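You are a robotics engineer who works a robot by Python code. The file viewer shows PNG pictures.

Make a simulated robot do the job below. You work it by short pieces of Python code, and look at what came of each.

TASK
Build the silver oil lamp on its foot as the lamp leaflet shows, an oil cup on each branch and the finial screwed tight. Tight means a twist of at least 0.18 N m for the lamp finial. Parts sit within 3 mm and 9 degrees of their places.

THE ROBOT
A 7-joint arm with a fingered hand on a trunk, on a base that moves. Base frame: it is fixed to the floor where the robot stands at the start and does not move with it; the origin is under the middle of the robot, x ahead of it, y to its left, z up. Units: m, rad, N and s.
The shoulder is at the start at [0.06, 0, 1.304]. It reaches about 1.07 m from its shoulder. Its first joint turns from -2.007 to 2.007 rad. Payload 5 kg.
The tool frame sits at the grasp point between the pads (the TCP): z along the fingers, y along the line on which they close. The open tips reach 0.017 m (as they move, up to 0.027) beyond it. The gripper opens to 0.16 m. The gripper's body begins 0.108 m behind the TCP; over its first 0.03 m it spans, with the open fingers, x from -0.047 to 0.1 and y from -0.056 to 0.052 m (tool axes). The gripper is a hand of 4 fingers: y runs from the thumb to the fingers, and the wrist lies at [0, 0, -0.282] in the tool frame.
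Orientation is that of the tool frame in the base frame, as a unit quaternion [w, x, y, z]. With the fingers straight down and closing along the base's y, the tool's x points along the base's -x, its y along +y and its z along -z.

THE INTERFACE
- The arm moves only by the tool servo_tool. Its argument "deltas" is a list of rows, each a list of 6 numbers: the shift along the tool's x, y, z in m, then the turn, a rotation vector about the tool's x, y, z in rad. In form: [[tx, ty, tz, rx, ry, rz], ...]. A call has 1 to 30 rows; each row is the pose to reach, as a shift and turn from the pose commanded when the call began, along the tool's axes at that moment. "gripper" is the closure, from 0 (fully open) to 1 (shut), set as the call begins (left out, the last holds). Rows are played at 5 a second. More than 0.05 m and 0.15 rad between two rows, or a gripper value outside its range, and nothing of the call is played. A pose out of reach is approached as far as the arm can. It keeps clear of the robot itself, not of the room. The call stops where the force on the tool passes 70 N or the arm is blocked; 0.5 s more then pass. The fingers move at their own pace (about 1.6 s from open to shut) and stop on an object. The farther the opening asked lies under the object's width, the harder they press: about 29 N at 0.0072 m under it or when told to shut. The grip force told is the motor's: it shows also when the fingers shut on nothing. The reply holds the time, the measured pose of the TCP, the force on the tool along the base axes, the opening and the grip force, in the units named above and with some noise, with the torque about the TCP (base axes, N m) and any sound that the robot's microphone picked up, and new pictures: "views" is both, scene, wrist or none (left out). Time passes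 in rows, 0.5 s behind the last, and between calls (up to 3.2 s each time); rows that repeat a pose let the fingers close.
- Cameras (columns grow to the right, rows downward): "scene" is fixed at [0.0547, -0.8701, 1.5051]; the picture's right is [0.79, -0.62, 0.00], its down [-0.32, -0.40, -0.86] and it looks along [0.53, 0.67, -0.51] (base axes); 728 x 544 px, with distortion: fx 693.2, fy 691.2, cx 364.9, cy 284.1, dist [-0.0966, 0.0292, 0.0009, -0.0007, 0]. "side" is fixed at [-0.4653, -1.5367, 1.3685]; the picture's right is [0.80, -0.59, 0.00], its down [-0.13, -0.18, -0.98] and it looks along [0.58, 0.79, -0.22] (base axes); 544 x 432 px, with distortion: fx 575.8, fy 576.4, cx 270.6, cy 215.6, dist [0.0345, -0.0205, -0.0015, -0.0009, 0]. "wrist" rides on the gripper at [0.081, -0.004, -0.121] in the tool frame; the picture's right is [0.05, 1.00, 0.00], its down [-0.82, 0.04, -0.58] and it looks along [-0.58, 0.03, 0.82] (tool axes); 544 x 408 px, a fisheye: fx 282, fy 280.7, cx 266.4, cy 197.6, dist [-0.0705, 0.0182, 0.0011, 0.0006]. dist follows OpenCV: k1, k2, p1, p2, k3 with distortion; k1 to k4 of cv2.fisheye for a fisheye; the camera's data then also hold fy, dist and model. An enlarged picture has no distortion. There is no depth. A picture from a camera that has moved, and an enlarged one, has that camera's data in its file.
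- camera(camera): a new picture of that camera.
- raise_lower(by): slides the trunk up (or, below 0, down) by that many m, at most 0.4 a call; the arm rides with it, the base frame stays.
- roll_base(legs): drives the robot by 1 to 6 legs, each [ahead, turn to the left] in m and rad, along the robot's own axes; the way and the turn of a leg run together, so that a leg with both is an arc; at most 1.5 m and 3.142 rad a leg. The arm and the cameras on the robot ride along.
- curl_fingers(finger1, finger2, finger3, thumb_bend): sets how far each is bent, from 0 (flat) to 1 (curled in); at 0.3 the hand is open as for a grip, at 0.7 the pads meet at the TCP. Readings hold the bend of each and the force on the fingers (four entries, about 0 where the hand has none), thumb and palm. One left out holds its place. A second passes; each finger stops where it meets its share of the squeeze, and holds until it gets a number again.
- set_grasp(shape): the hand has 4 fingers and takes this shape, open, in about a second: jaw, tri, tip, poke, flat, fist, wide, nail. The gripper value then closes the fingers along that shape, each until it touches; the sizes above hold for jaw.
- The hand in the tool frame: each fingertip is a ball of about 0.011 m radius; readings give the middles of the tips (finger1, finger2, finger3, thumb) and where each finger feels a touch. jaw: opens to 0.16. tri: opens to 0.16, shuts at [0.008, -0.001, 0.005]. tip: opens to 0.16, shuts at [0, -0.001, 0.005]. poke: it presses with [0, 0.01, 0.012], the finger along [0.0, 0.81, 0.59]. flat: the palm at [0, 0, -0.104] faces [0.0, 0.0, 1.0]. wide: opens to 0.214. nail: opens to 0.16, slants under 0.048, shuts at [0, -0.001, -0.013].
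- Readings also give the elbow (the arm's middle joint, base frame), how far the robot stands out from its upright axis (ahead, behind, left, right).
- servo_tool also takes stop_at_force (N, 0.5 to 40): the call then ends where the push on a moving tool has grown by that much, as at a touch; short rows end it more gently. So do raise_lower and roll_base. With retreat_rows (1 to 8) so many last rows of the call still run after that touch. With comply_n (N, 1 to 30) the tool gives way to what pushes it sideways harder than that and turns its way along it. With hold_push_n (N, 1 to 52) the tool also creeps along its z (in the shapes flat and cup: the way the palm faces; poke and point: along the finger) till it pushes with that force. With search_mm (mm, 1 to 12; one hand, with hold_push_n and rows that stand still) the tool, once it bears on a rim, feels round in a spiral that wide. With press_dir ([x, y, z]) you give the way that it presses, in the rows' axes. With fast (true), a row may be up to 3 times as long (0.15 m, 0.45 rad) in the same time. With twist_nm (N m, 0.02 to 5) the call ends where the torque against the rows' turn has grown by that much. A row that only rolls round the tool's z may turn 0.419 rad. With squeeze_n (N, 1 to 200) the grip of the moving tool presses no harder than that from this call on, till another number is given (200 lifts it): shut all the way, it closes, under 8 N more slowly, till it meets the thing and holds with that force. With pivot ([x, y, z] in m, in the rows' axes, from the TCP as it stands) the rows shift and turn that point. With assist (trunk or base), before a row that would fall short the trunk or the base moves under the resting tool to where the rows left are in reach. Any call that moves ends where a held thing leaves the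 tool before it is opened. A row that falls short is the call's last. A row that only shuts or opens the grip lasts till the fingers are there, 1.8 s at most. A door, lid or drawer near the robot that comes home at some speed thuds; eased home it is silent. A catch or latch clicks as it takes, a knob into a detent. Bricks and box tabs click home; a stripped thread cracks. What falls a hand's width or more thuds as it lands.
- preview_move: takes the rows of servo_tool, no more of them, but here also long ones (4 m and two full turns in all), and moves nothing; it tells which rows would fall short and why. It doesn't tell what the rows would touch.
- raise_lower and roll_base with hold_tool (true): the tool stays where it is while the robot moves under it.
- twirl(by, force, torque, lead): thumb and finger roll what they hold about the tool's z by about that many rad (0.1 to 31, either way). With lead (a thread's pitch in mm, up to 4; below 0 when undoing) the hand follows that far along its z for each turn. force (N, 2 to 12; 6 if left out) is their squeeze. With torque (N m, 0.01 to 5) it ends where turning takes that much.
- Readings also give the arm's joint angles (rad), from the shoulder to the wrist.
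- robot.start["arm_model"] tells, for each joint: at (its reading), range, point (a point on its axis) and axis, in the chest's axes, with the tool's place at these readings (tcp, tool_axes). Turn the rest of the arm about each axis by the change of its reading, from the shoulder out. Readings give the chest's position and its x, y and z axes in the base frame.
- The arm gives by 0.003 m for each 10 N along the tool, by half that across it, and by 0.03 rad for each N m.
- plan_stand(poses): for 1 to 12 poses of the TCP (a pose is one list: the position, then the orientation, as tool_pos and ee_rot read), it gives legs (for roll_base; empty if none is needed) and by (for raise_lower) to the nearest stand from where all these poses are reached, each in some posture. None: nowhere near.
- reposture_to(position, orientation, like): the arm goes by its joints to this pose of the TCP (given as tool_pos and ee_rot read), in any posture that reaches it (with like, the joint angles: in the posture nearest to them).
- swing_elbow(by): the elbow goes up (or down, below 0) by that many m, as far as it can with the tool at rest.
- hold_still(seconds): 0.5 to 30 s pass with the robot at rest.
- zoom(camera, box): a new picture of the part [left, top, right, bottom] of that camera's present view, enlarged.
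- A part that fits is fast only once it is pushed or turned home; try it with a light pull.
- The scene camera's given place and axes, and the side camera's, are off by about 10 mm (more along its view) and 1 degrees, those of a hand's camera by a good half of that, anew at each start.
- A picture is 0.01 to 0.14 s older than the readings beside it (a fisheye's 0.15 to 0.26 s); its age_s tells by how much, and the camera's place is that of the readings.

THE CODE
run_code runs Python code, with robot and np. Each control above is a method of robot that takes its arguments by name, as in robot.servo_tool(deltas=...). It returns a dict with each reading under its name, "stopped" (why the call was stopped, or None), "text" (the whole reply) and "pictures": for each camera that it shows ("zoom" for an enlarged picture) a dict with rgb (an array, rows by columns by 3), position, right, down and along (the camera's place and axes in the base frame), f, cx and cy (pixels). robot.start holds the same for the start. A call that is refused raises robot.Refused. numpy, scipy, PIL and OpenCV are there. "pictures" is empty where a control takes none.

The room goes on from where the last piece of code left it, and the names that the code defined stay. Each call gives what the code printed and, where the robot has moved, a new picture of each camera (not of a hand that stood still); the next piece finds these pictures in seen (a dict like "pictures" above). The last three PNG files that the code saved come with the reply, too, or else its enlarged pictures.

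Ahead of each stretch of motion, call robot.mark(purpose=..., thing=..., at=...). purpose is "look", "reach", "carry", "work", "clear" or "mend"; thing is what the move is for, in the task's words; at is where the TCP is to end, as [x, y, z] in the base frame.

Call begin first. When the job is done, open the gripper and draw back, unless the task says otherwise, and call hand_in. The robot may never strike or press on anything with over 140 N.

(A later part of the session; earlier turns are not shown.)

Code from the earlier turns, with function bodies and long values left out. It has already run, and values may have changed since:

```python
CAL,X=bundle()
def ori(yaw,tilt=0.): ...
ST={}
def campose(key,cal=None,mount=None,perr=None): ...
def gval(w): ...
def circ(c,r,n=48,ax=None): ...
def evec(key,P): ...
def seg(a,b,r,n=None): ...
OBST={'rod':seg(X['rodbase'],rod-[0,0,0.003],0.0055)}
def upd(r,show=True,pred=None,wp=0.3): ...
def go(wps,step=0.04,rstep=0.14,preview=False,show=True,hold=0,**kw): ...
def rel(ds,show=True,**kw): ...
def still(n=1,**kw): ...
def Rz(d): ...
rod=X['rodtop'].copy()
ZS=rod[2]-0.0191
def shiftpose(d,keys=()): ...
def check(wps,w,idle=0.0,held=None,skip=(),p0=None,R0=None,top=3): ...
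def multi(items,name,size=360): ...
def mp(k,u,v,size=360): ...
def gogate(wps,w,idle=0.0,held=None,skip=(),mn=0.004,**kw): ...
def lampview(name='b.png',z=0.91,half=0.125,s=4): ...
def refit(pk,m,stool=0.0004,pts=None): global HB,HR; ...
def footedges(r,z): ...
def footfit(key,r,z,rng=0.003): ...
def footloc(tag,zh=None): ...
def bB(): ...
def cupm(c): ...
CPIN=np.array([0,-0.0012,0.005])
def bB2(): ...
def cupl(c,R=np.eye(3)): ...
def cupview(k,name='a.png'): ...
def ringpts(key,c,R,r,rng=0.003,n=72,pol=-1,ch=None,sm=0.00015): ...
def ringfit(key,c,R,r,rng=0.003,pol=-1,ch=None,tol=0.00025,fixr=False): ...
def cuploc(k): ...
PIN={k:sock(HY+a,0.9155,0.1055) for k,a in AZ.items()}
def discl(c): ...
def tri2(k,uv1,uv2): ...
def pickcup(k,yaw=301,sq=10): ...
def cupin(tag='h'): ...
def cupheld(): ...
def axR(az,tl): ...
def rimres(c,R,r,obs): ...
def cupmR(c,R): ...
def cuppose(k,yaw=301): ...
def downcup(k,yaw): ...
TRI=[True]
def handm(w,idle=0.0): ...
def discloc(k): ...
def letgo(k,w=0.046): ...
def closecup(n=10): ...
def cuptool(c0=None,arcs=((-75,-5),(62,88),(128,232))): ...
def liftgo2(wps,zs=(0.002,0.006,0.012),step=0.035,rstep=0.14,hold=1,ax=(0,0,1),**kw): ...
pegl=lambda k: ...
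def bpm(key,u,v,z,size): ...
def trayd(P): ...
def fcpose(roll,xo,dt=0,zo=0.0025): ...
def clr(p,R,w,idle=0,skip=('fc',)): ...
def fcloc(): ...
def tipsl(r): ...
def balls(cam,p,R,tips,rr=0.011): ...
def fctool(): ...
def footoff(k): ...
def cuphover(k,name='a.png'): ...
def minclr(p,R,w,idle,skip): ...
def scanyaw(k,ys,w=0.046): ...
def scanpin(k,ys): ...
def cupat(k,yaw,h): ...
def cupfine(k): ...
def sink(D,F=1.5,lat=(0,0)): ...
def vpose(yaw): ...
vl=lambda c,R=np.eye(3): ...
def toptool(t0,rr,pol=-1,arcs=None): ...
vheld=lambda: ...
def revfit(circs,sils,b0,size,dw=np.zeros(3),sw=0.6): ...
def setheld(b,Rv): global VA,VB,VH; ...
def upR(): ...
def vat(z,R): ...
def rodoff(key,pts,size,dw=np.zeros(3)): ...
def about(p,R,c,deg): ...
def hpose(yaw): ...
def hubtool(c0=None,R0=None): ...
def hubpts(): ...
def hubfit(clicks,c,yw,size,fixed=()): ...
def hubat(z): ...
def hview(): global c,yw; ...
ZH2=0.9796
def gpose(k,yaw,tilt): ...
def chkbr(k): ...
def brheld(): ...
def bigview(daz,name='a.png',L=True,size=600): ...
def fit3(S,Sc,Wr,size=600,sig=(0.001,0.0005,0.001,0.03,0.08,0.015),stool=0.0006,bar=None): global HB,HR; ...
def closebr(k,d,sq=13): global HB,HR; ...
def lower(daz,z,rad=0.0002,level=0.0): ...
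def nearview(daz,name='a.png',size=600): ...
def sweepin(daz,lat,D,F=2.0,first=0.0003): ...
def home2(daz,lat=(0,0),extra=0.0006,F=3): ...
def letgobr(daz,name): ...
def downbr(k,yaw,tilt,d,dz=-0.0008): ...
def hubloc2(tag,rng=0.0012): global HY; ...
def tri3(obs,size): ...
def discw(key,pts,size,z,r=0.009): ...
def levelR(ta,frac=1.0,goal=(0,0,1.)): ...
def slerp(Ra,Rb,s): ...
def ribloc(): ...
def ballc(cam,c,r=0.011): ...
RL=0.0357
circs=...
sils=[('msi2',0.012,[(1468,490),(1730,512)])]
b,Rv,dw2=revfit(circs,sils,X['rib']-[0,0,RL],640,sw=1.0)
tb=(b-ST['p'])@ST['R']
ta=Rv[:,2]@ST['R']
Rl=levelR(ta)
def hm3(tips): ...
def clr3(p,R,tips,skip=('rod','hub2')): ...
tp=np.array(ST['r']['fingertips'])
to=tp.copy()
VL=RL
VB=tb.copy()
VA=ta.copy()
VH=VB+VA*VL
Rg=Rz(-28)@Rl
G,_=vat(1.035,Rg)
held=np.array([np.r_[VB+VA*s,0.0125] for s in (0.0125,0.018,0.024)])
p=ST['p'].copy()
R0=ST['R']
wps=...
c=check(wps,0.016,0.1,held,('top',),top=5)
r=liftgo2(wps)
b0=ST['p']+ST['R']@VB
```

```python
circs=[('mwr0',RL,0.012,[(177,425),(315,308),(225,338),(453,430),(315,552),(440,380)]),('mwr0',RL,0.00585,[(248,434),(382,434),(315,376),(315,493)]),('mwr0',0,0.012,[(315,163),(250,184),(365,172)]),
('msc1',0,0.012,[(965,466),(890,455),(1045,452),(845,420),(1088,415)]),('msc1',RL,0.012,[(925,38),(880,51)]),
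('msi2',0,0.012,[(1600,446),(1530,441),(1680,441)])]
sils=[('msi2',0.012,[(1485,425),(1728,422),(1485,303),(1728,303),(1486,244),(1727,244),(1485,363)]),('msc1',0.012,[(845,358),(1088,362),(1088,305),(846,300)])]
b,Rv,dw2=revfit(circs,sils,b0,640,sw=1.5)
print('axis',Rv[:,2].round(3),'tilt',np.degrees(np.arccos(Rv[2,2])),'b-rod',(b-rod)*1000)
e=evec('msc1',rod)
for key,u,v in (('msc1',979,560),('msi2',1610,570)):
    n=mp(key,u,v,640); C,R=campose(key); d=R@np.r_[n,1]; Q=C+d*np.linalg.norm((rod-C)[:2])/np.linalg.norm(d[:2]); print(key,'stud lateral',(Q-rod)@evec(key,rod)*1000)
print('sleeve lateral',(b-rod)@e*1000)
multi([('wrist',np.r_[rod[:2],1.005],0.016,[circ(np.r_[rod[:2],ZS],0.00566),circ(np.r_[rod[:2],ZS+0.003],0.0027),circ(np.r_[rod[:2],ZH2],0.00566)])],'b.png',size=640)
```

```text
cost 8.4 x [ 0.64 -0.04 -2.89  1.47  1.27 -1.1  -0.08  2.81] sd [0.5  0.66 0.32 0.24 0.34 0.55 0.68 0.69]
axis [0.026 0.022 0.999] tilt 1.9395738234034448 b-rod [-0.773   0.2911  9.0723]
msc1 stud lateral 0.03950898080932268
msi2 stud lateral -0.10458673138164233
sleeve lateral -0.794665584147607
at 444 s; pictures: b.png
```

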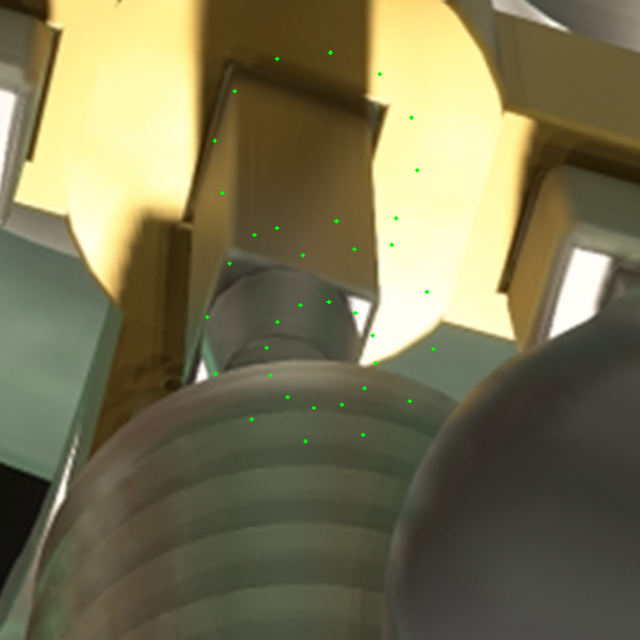

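```python
def rodw(key,cs,size,dz):
    Q=np.array([bpm(key,u,v,ZS+dz,size) for u,v in cs]); m=Q.mean(0); d=Q[1]-Q[0]; L=np.linalg.norm(d); n=np.cross(d/L,[0,0,1.])
    if n@ST['R'][:,0]>0: n=-n
    c=m+n*0.004; print('  side %.2f yaw %.1f'%(L*1000,np.degrees(np.arctan2(d[1],d[0])))); return np.r_[(c-rod)[:2],dz]
dwr=rodw('mwr0',[(232,246),(378,299)],640,dw2[2]); print(dwr*1000,dw2*1000)
print('sleeve bottom - rod (wrist)',((b+dw2-dwr-rod)*1000).round(2))
```

```text
side 7.50 yaw -102.0
[-0.0321  2.1239  2.8051] [-1.1031 -0.0807  2.8051]
sleeve bottom - rod (wrist) [-1.84 -1.91  9.07]
at 444 s; pictures: none, as the robot has not moved
```

```python
VB=(b+dw2-ST['p'])@ST['R']; VA=Rv[:,2]@ST['R']; VH=VB+VA*VL; print(VB*1000,VH*1000)
ST['p']=rod+np.array([-0.0021,-0.00185,0.010])-ST['R']@VB
Rn=upR(); robot.mark(purpose='carry',thing='ribbed sleeve',at=[float(a) for a in vat(0.993,Rn)[0]])
r=go([vat(1.031,Rn),vat(1.024,Rn),vat(1.0125,Rn)],step=0.005,rstep=0.02,stop_at_force=3)
print(r['fingertips'],r['finger forces'])
b0=ST['p']+ST['R']@VB
multi([('wrist',b0+[0,0,0.008],0.032,[]),('scene',b0+[0,0,0.004],0.032,[]),('side',b0+[0,0,0.004],0.032,[])],'a.png',size=640); print((b0-rod)*1000)
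```

```text
[15.5338 -0.4702 33.257 ] [15.9631  0.0708 -2.4363]
t 446.1 p [0.6858, 0.0009, 1.0452] F [0.8, -0.9, -1.2] M [0.0, 0.01, -0.01] w 0.0082 gf 7.9 stop None 
   q [0.628, 0.424, 0.049, 2.147, -0.23, 0.646, 1.213]
[[0.0308, 0.0132, 0.0061], [0.0002, 0.0127, 0.0054], [-0.03, 0.0947, 0.0053], [-0.0003, -0.0142, 0.0032]] [4.9, 2.1, 0.0, 0.0, 5.4, 0.1]
[  2.1056   3.093  -13.2807]
at 446 s; pictures: scene, wrist, side, a.png
```

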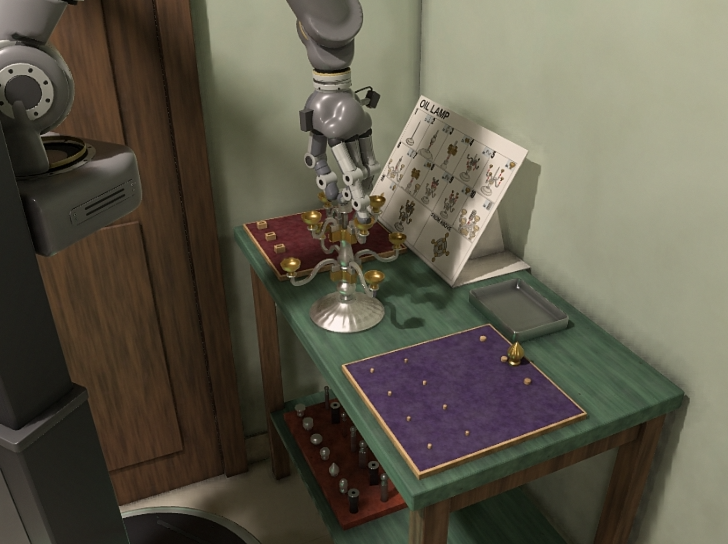

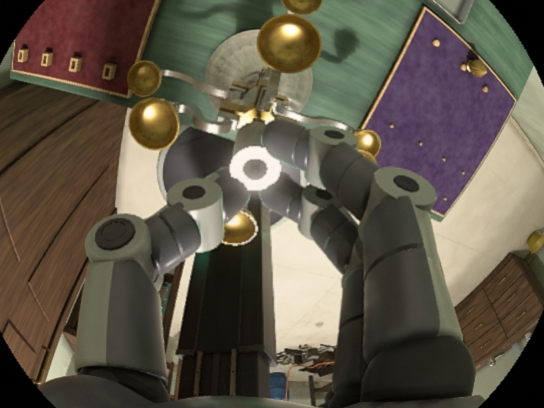

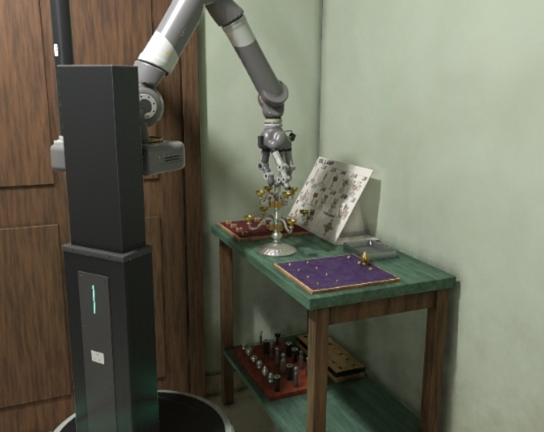

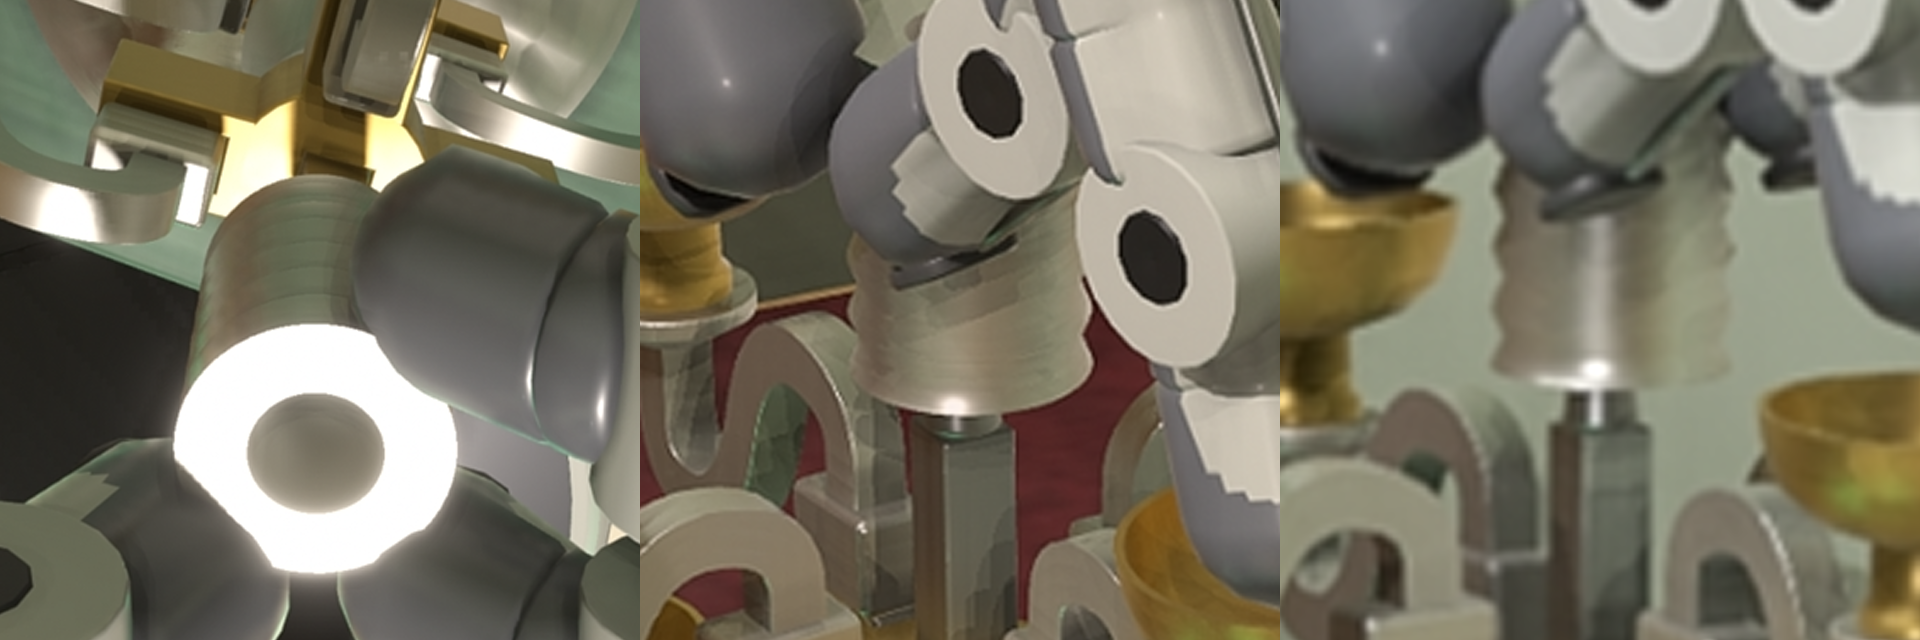

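```python
def sq(z,h,yaw=-9.3): return [np.r_[rod[:2],z]+Rz(yaw)@np.array([sx*h,sy*h,0]) for sx in (-1,1) for sy in (-1,1)]
multi([('wrist',np.r_[rod[:2],ZH2+0.004],0.026,[sq(ZH2,0.004),circ(np.r_[rod[:2],ZH2],0.0125),circ(b0,0.012,n=192)])],'b.png',size=900)
```

```text
at 446 s; pictures: b.png
```

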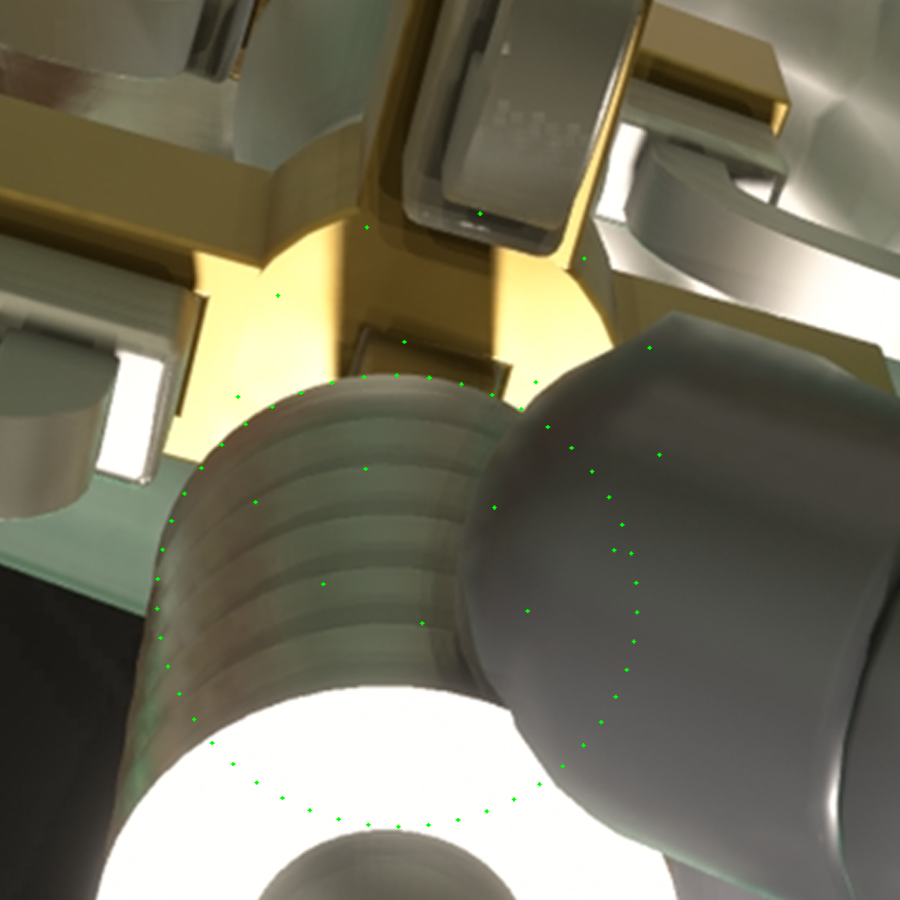

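```python
ST['p']=np.r_[rod[:2],ZS]+np.array([0.0016,0.0008,0.0052])-ST['R']@VB
r=rel([[-0.0009,-0.0005,-0.0012],[-0.0016,-0.0008,-0.0028]],stop_at_force=3)
def ribfine():
    b0=ST['p']+ST['R']@VB
    multi([('wrist',np.r_[rod[:2],ZH2+0.004],0.02,[sq(ZH2,0.004)]),('scene',np.r_[rod[:2],ZS],0.016,[]),('side',np.r_[rod[:2],ZS],0.016,[])],'a.png',size=640); print((b0-np.r_[rod[:2],ZS])*1000)
ribfine()
```

```text
t 447.0 p [0.6857, -0.001, 1.0442] F [0.0, 0.6, -0.6] M [-0.03, 0.0, -0.03] w 0.0082 gf 8.0 stop None 
[1.6233 1.9554 4.2769]
at 447 s; pictures: scene, wrist, side, a.png
```

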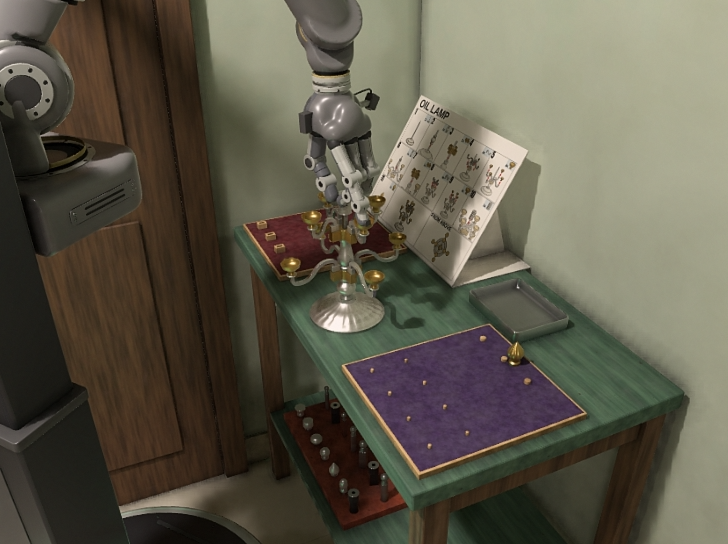

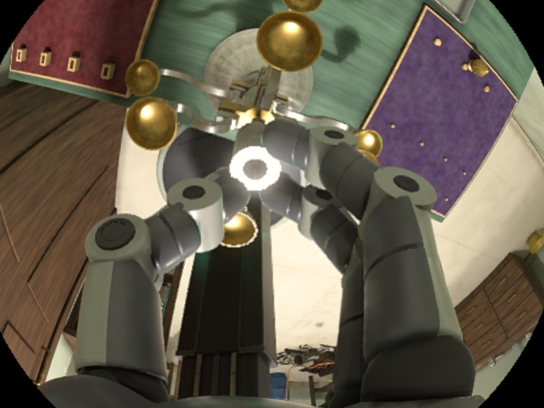

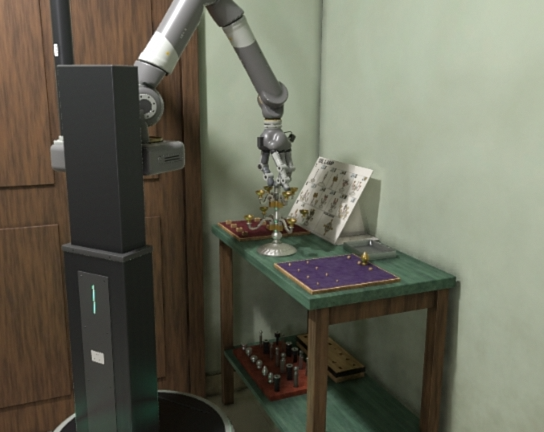

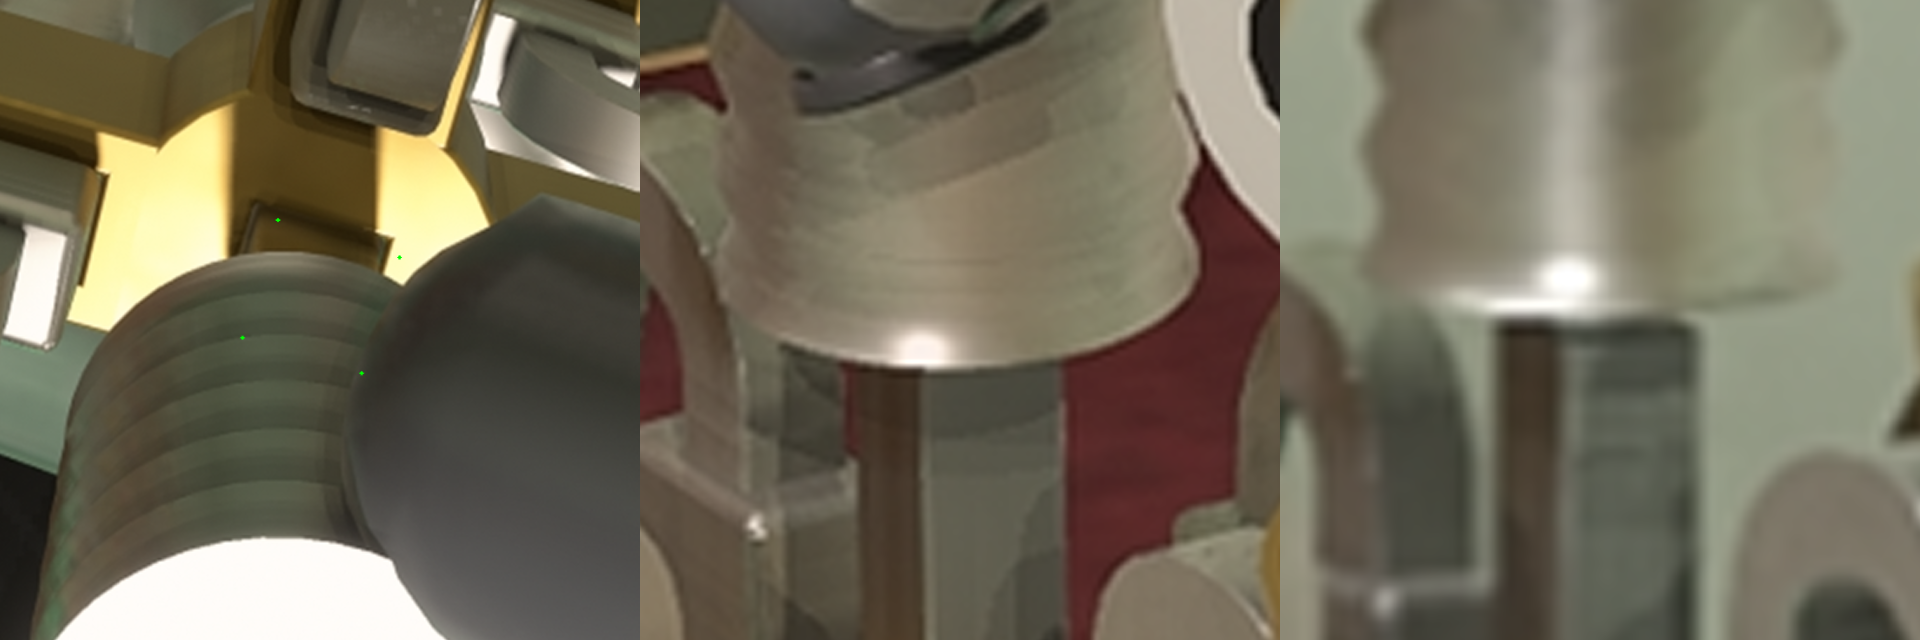

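```python
c=np.array([-0.00045,-0.00055,0])
r=rel([c*0.7+[0,0,-0.0004]]+[c+[0,0,-0.0013*i] for i in range(1,7)],stop_at_force=3)
print(r['finger forces']); ribfine()
```

```text
t 448.7 p [0.6842, 0.0003, 1.035] F [0.9, -0.3, -1.0] M [-0.01, 0.01, 0.02] w 0.0082 gf 8.1 stop None 
   vs commanded [-1.3909  0.3737 -0.9792] [-0.0005  0.0005  0.0002]
[4.9, 2.1, 0.0, 0.1, 5.4, 0.0]
[ 0.4597  1.5785 -4.022 ]
at 449 s; pictures: scene, wrist, side, a.png
```

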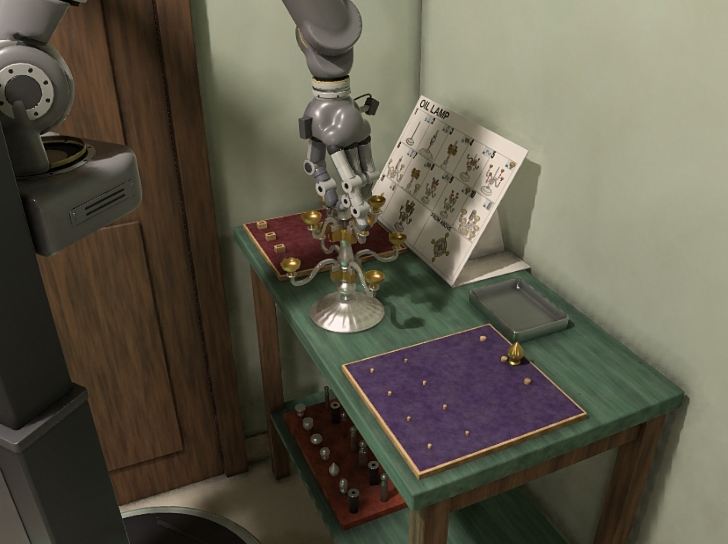

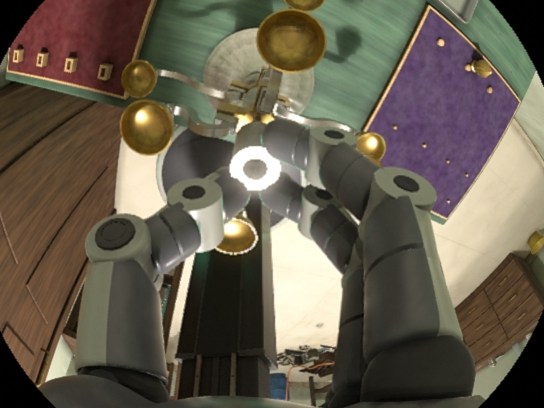

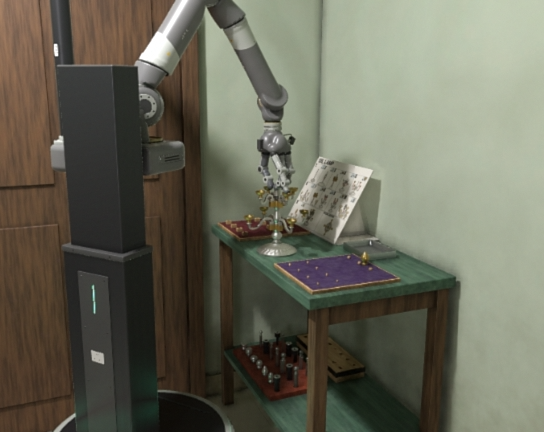

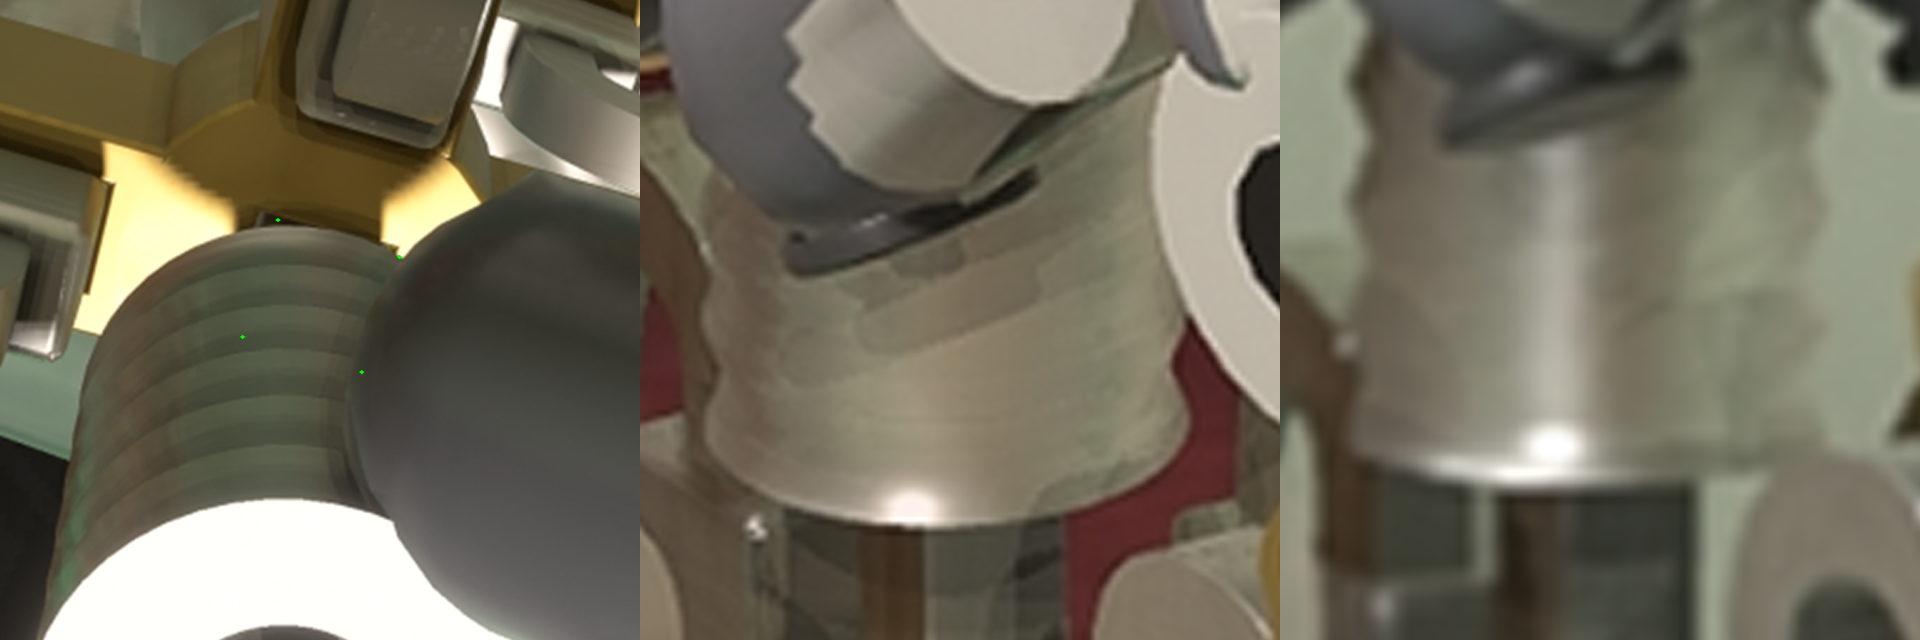

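```python
ST['p']=np.r_[rod[:2],ZS]+np.array([-0.0003,0.0005,-0.0065])-ST['R']@VB
# measured cup rims
for k,o in {'a':(0.0010,0.0003),'b':(0.0008,0.0008),'c':(-0.0016,0.0003),'d':(0.0012,-0.0017)}.items(): OBST['K'+k]=cupm(PIN[k]+[o[0],o[1],0.022])
tp=np.array(ST['r']['fingertips']); to=tp.copy(); to[0,1]=to[1,1]=0.022; to[3,1]=-0.024
for dz in (0.006,0.008,0.010,0.012,0.014):
    G=ST['p']-[0,0,dz]; a=clr3(G,ST['R'],tp); c=clr3(G,ST['R'],to); print(dz,'gap %.1f'%((1.0003-dz-ZH2)*1000),'%.1f %s %s | open %.1f %s %s'%(a[0]*1000,a[1],a[2],c[0]*1000,c[1],c[2]))
lampview('a.png',1.02,0.09)
```

```text
0.006 gap 14.7 9.2 SC [ 0.    -0.014  0.003] | open 6.8 Kd [ 0.     0.044 -0.012]
0.008 gap 12.7 7.5 SC [ 0.    -0.014  0.003] | open 4.8 Kd [ 0.     0.044 -0.012]
0.01 gap 10.7 5.8 SC [ 0.    -0.014  0.003] | open 2.9 Kd [ 0.     0.044 -0.012]
0.012 gap 8.7 4.2 SC [ 0.    -0.014  0.003] | open 0.9 Kd [ 0.     0.044 -0.012]
0.014 gap 6.7 2.6 SC [ 0.    -0.014  0.003] | open -1.0 Kd [ 0.     0.044 -0.012]
at 449 s; pictures: a.png
```

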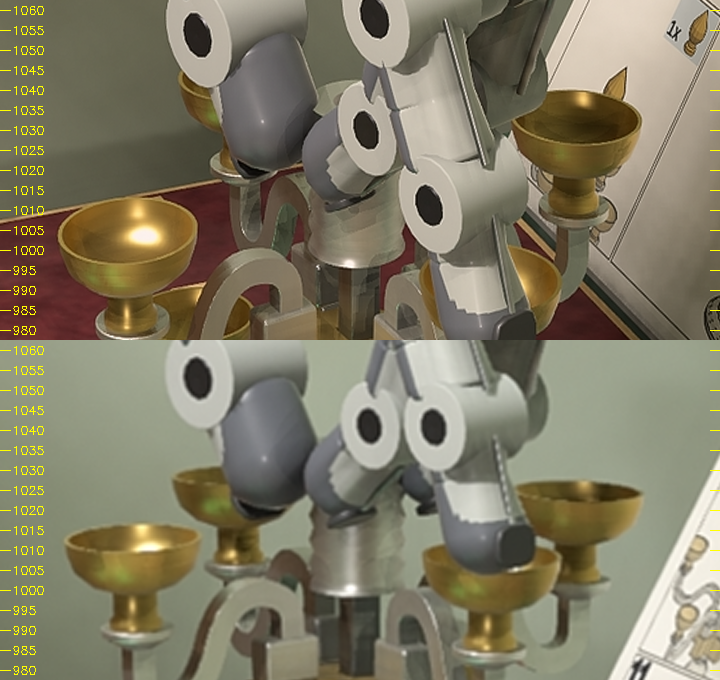

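```python
r=rel([[0.0002,-0.0002,-0.0018*i] for i in range(1,6)],comply_n=1.5,stop_at_force=4)
print(r['finger forces'])
if r['stopped'] is None:
    robot.mark(purpose='clear',thing='ribbed sleeve',at=[float(a) for a in ST['p']+[0,0,0.06]])
    r=still(1,gripper=gval(0.022)); print(r['fingertips'],r['finger forces']); print(r['text'][-600:])
lampview('a.png',1.01,0.09)
```

```text
t 450.2 p [0.6851, -0.0011, 1.0251] F [-0.8, -0.4, -0.6] M [-0.01, 0.01, 0.01] w 0.0082 gf 8.1 stop None 
   vs commanded [0.9975 0.9317 1.2944] [ 0.0012  0.0009 -0.0003]
[4.8, 2.2, 0.0, 0.0, 5.6, 0.0]
t 451.6 p [0.6848, -0.0007, 1.0257] F [-0.02, -0.05, -0.2] M [0.0, -0.01, 0.02] w 0.0213 gf 0.1 stop None 
   vs commanded [0.5935 1.405  1.0462] [-0.0007 -0.0024  0.0016]
[[0.0299, 0.0212, 0.006], [0.0004, 0.0206, 0.006], [-0.0293, 0.1244, -0.0143], [0.0004, -0.0229, 0.0037]] [0.0, 0.0, 0.1, 0.0, 0.0, 0.0]
: [0.65, 0.65, 0.02, 0.64]
finger forces: [0.0, 0.0, 0.1, 0.0, 0.0, 0.0]
fingertips: [[0.0299, 0.0212, 0.006], [0.0004, 0.0206, 0.006], [-0.0293, 0.1244, -0.0143], [0.0004, -0.0229, 0.0037]]
joint angles: [0.625, 0.466, 0.042, 2.154, -0.216, 0.588, 1.23]
elbow: [0.4513, 0.0318, 1.6278]
joints allow a turn about the tool's z of: [3.665, -4.887]
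trunk travel left (down, up): [-0.91, 0.08]
robot x, y, heading: [0.1939, 0.0425, 0.444]
stands out: [0.532, 0.302, 0.345, 0.374]
chest position: [0.1918, 0.0423, 1.3013]
chest axes: [[0.9043, 0.4269, -0.0001], [-0.4269, 0.9043, 0.0], [0.0001, 0.0, 1.0]]
at 452 s; pictures: scene, wrist, side, a.png
```

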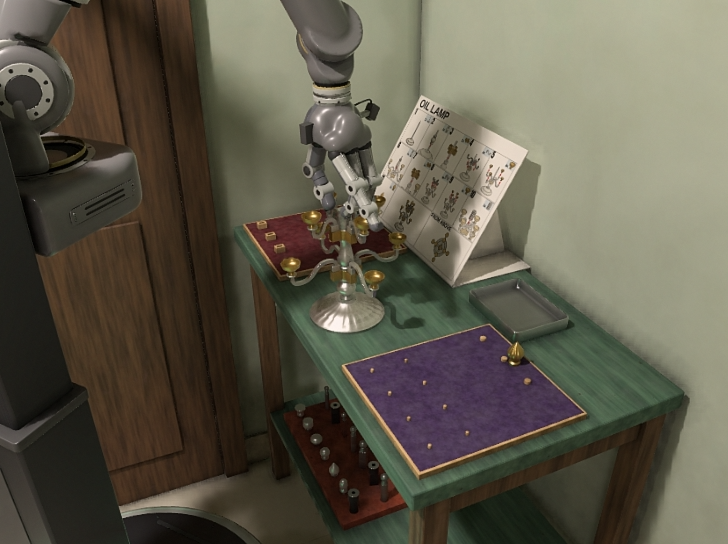

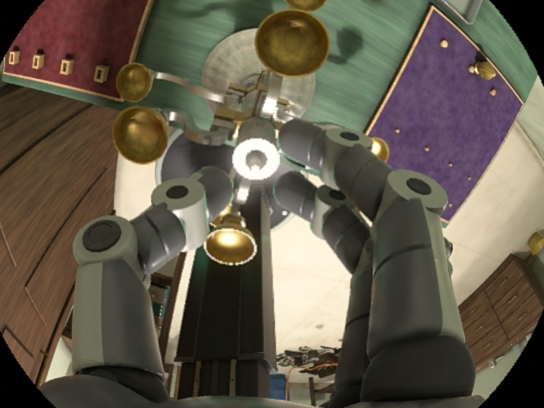

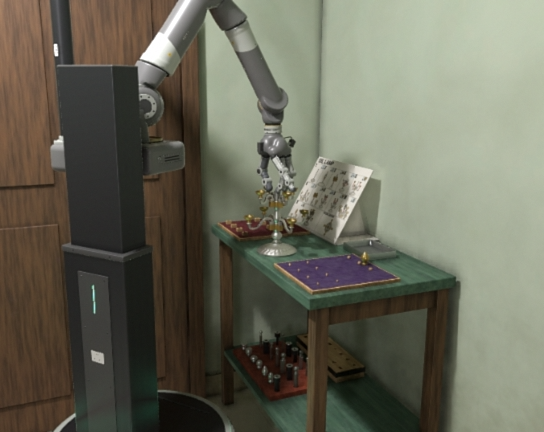

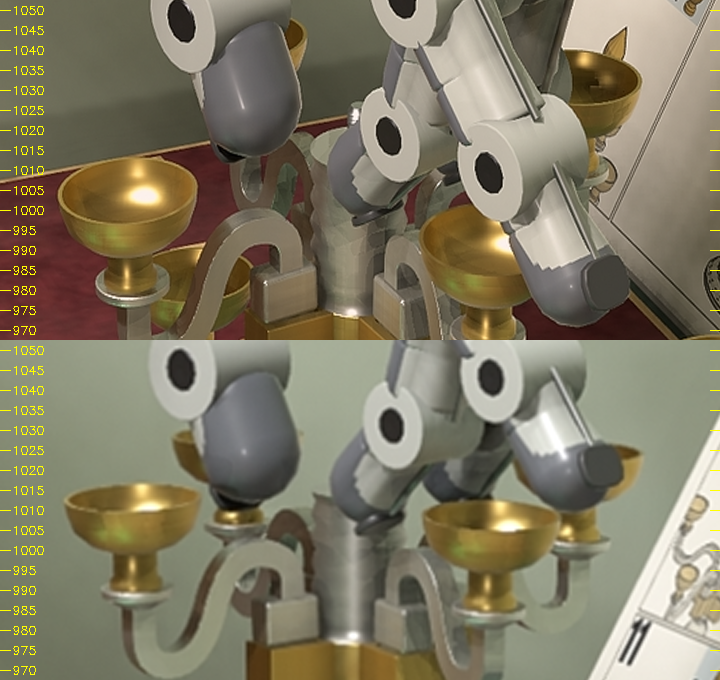

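```python
OBST['Rib']=np.array([np.r_[rod[:2],z,0.012] for z in (0.99,0.997,1.003)])
FL=0.0443; FB=X['fin']-[0,0,FL]; print(FB)
Rg=ori(225); G=FB+[0,0,0.021]-Rg@CPIN; H=G+[0,0,0.05]; p=ST['p'].copy(); R0=ST['R']
wps=[(p+[0,0,0.022],R0),(p+[0.003,-0.006,0.046],slerp(R0,Rg,0.05)),(np.array([0.715,-0.07,1.072]),slerp(R0,Rg,0.3)),(np.array([0.775,-0.21,1.02]),slerp(R0,Rg,0.75)),(H+[-0.002,0.006,0.03],Rg),(H,Rg)]
robot.mark(purpose='reach',thing='lamp finial',at=[float(a) for a in G])
r=gogate(wps,0.034,0.0,skip=('Rib','rod'),mn=0.0)
TRI[0]=False; print(minclr(ST['p'],ST['R'],0.16,0,()), check([(ST['p']+[0,0,-0.001],ST['R'])],0.16,0))
r=upd(robot.set_grasp(shape='tip')); print(r['fingertips'])
P=FB+[0,0,0.022]
multi([(cam,P,0.03,[circ(FB,0.01),circ(FB+[0,0,0.021],0.0135),[X['fin']]]) for cam in ('wrist','scene','side')],'a.png',size=640)
lampview('b.png',1.0,0.09)
```

```text
[ 0.8134 -0.3101  0.8129]
  check: Kd 7mm @0.00 [ 0.     0.035 -0.001]; SD 11mm @0.00 [0.    0.028 0.005]; Kb 14mm @0.00 [ 0.    -0.05  -0.014]
t 454.8 p [0.8147, -0.3099, 0.8885] F [0.7, 0.7, -0.1] M [-0.02, 0.0, 0.01] w 0.0213 gf 0.1 stop None 
   vs commanded [0.1409 0.7642 0.2317] [0.0006 0.0029 0.0048]
   q [1.096, 1.175, 0.122, 1.168, -0.408, 0.946, 0.033]
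  check: top 58mm @0.50 [0.    0.091 0.005]; fin 72mm @0.50 [ 0.    -0.091  0.004]; pegc2 90mm @0.50 [ 0.    -0.111 -0.014]
(np.float64(0.07239102013326464), 'fin') 0.05786065889836478
t 455.7 p [0.8148, -0.3099, 0.8887] F [0.4, 0.6, 0.2] M [0.0, 0.01, 0.0] w 0.1601 gf 0.1 stop None 
[[0.0301, 0.1149, -0.0069], [0.0004, 0.0885, 0.0069], [-0.03, 0.1242, -0.0151], [0.0002, -0.0884, 0.0063]]
at 456 s; pictures: scene, wrist, side, a.png, b.png
```

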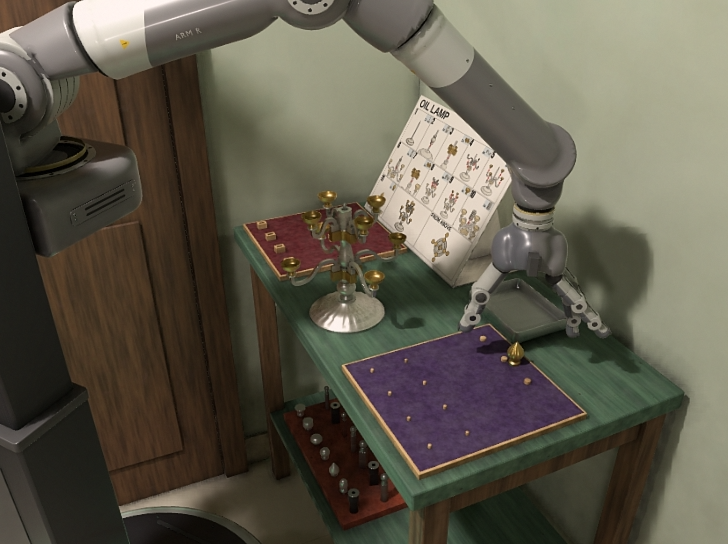

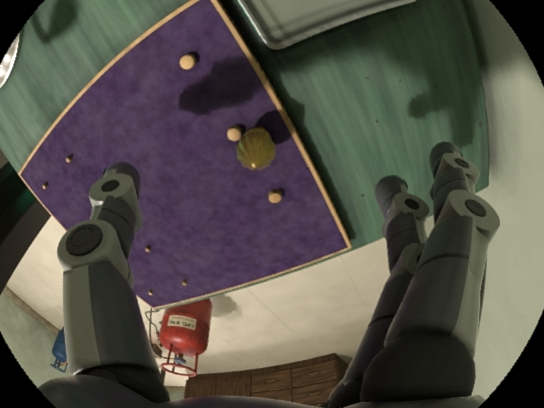

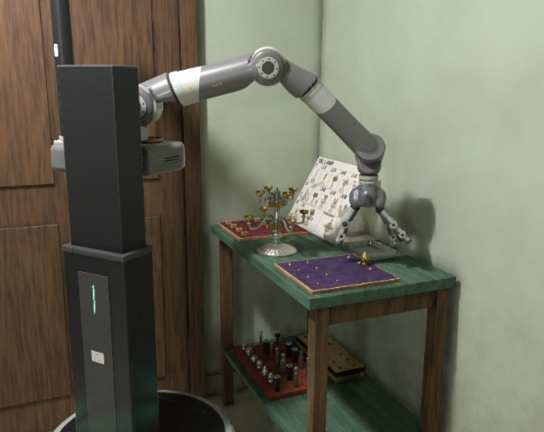

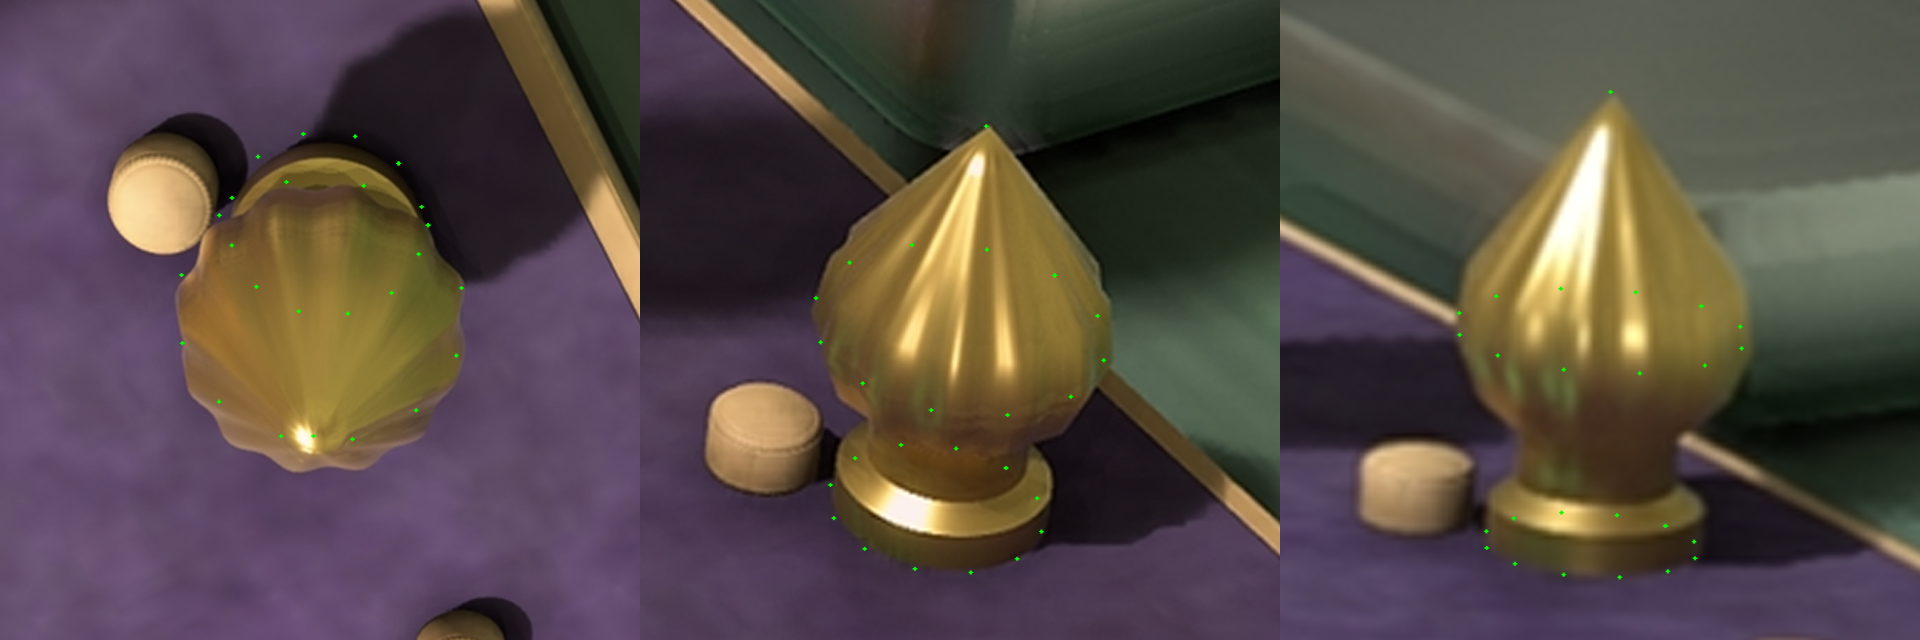

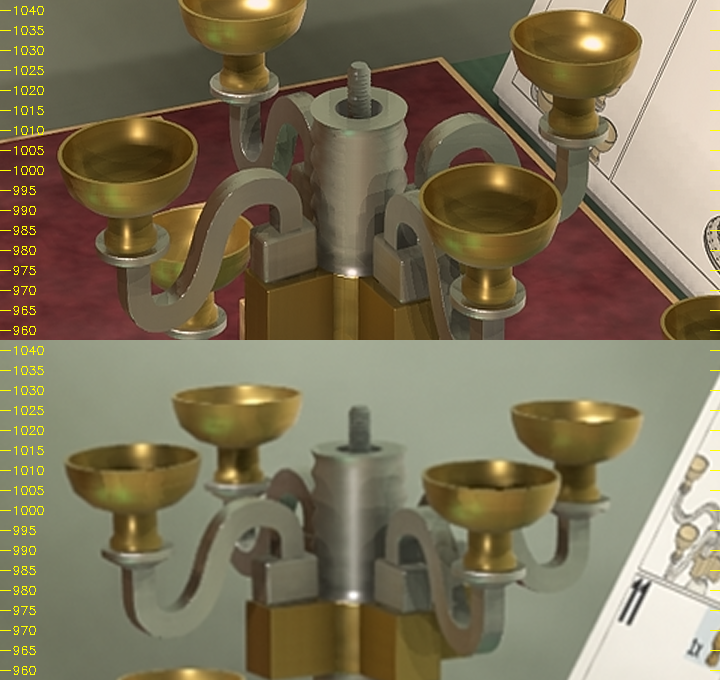

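```python
pg=bpm('mwr0',160,205,0.819,640); print('peg',pg,(pg-FB)*1000)
OBST['pegF']=np.array([np.r_[pg[:2],0.8145,0.0062]])
circs=[('mwr0',0,0.01,[(325,144),(270,160),(385,166)]),('msc1',0,0.01,[(945,570),(860,545),(1020,557),(832,505)]),('msi2',0,0.01,[(1595,577),(1510,565),(1680,570)])]
tipw=bpm('mwr0',312,447,X['fin'][2],640); print('tip seen',(tipw-X['fin'])*1000)
d,res=discw('mwr0',[(325,144),(270,160),(385,166),(240,192),(412,198)],640,FB[2],r=0.01); print('foot seen',(d-FB)*1000,res)
dw=np.r_[((d-FB)[:2]+(tipw-X['fin'])[:2])/2,0]; shiftpose(dw)
Rg=ori(255); G=FB+[0,0,0.021]-Rg@CPIN
wps=[(G+[0,0,0.028],ori(247)),(G+[0,0,0.012],Rg),(G,Rg)]
print(minclr(G,Rg,0.044,0,('fin',)),minclr(G,Rg,0.026,0.3,('fin',)))
r=gogate(wps,0.046,0.0,skip=('fin','top'),mn=0.002,step=0.007,rstep=0.09,gripper=gval(0.046))
print(r['fingertips'])
def finview(P,name='a.png',half=0.036,L=None):
    multi([(cam,P,half,L or []) for cam in ('wrist','scene','side')],name,size=640)
finview(FB+[0,0,0.022],L=[circ(FB,0.01),circ(FB+[0,0,0.021],0.0135),[X['fin']]])
```

```text
peg [ 0.8046 -0.2957  0.819 ] [-8.7592 14.351   6.0745]
tip seen [-0.8209 -0.7416  0.    ]
foot seen [-1.0101 -0.9837  0.    ] [ 0.1  -0.   -0.05 -0.08 -0.05]
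(np.float64(0.011906897943524224), 'pegF') (np.float64(0.007078533637601245), 'pegF')
  check: pegF 13mm @0.94 [ 0.    -0.034  0.004]; pegc4 94mm @0.94 [ 0.    -0.054 -0.014]; pegc2 118mm @0.94 [ 0.    -0.054 -0.014]
t 458.4 p [0.812, -0.3115, 0.8385] F [-0.2, -0.5, 0.2] M [-0.02, 0.04, -0.02] w 0.0466 gf 0.0 stop None 
   vs commanded [-1.1225 -0.7435  0.0622] [ 0.0002  0.0065 -0.0054]
   q [1.15, 1.292, 0.225, 1.093, -0.553, 0.929, -0.403]
[[0.0297, 0.1247, -0.0144], [0.0005, 0.0309, 0.0048], [-0.0303, 0.1216, -0.0119], [0.0003, -0.0355, 0.0032]]
at 458 s; pictures: scene, wrist, side, a.png
```

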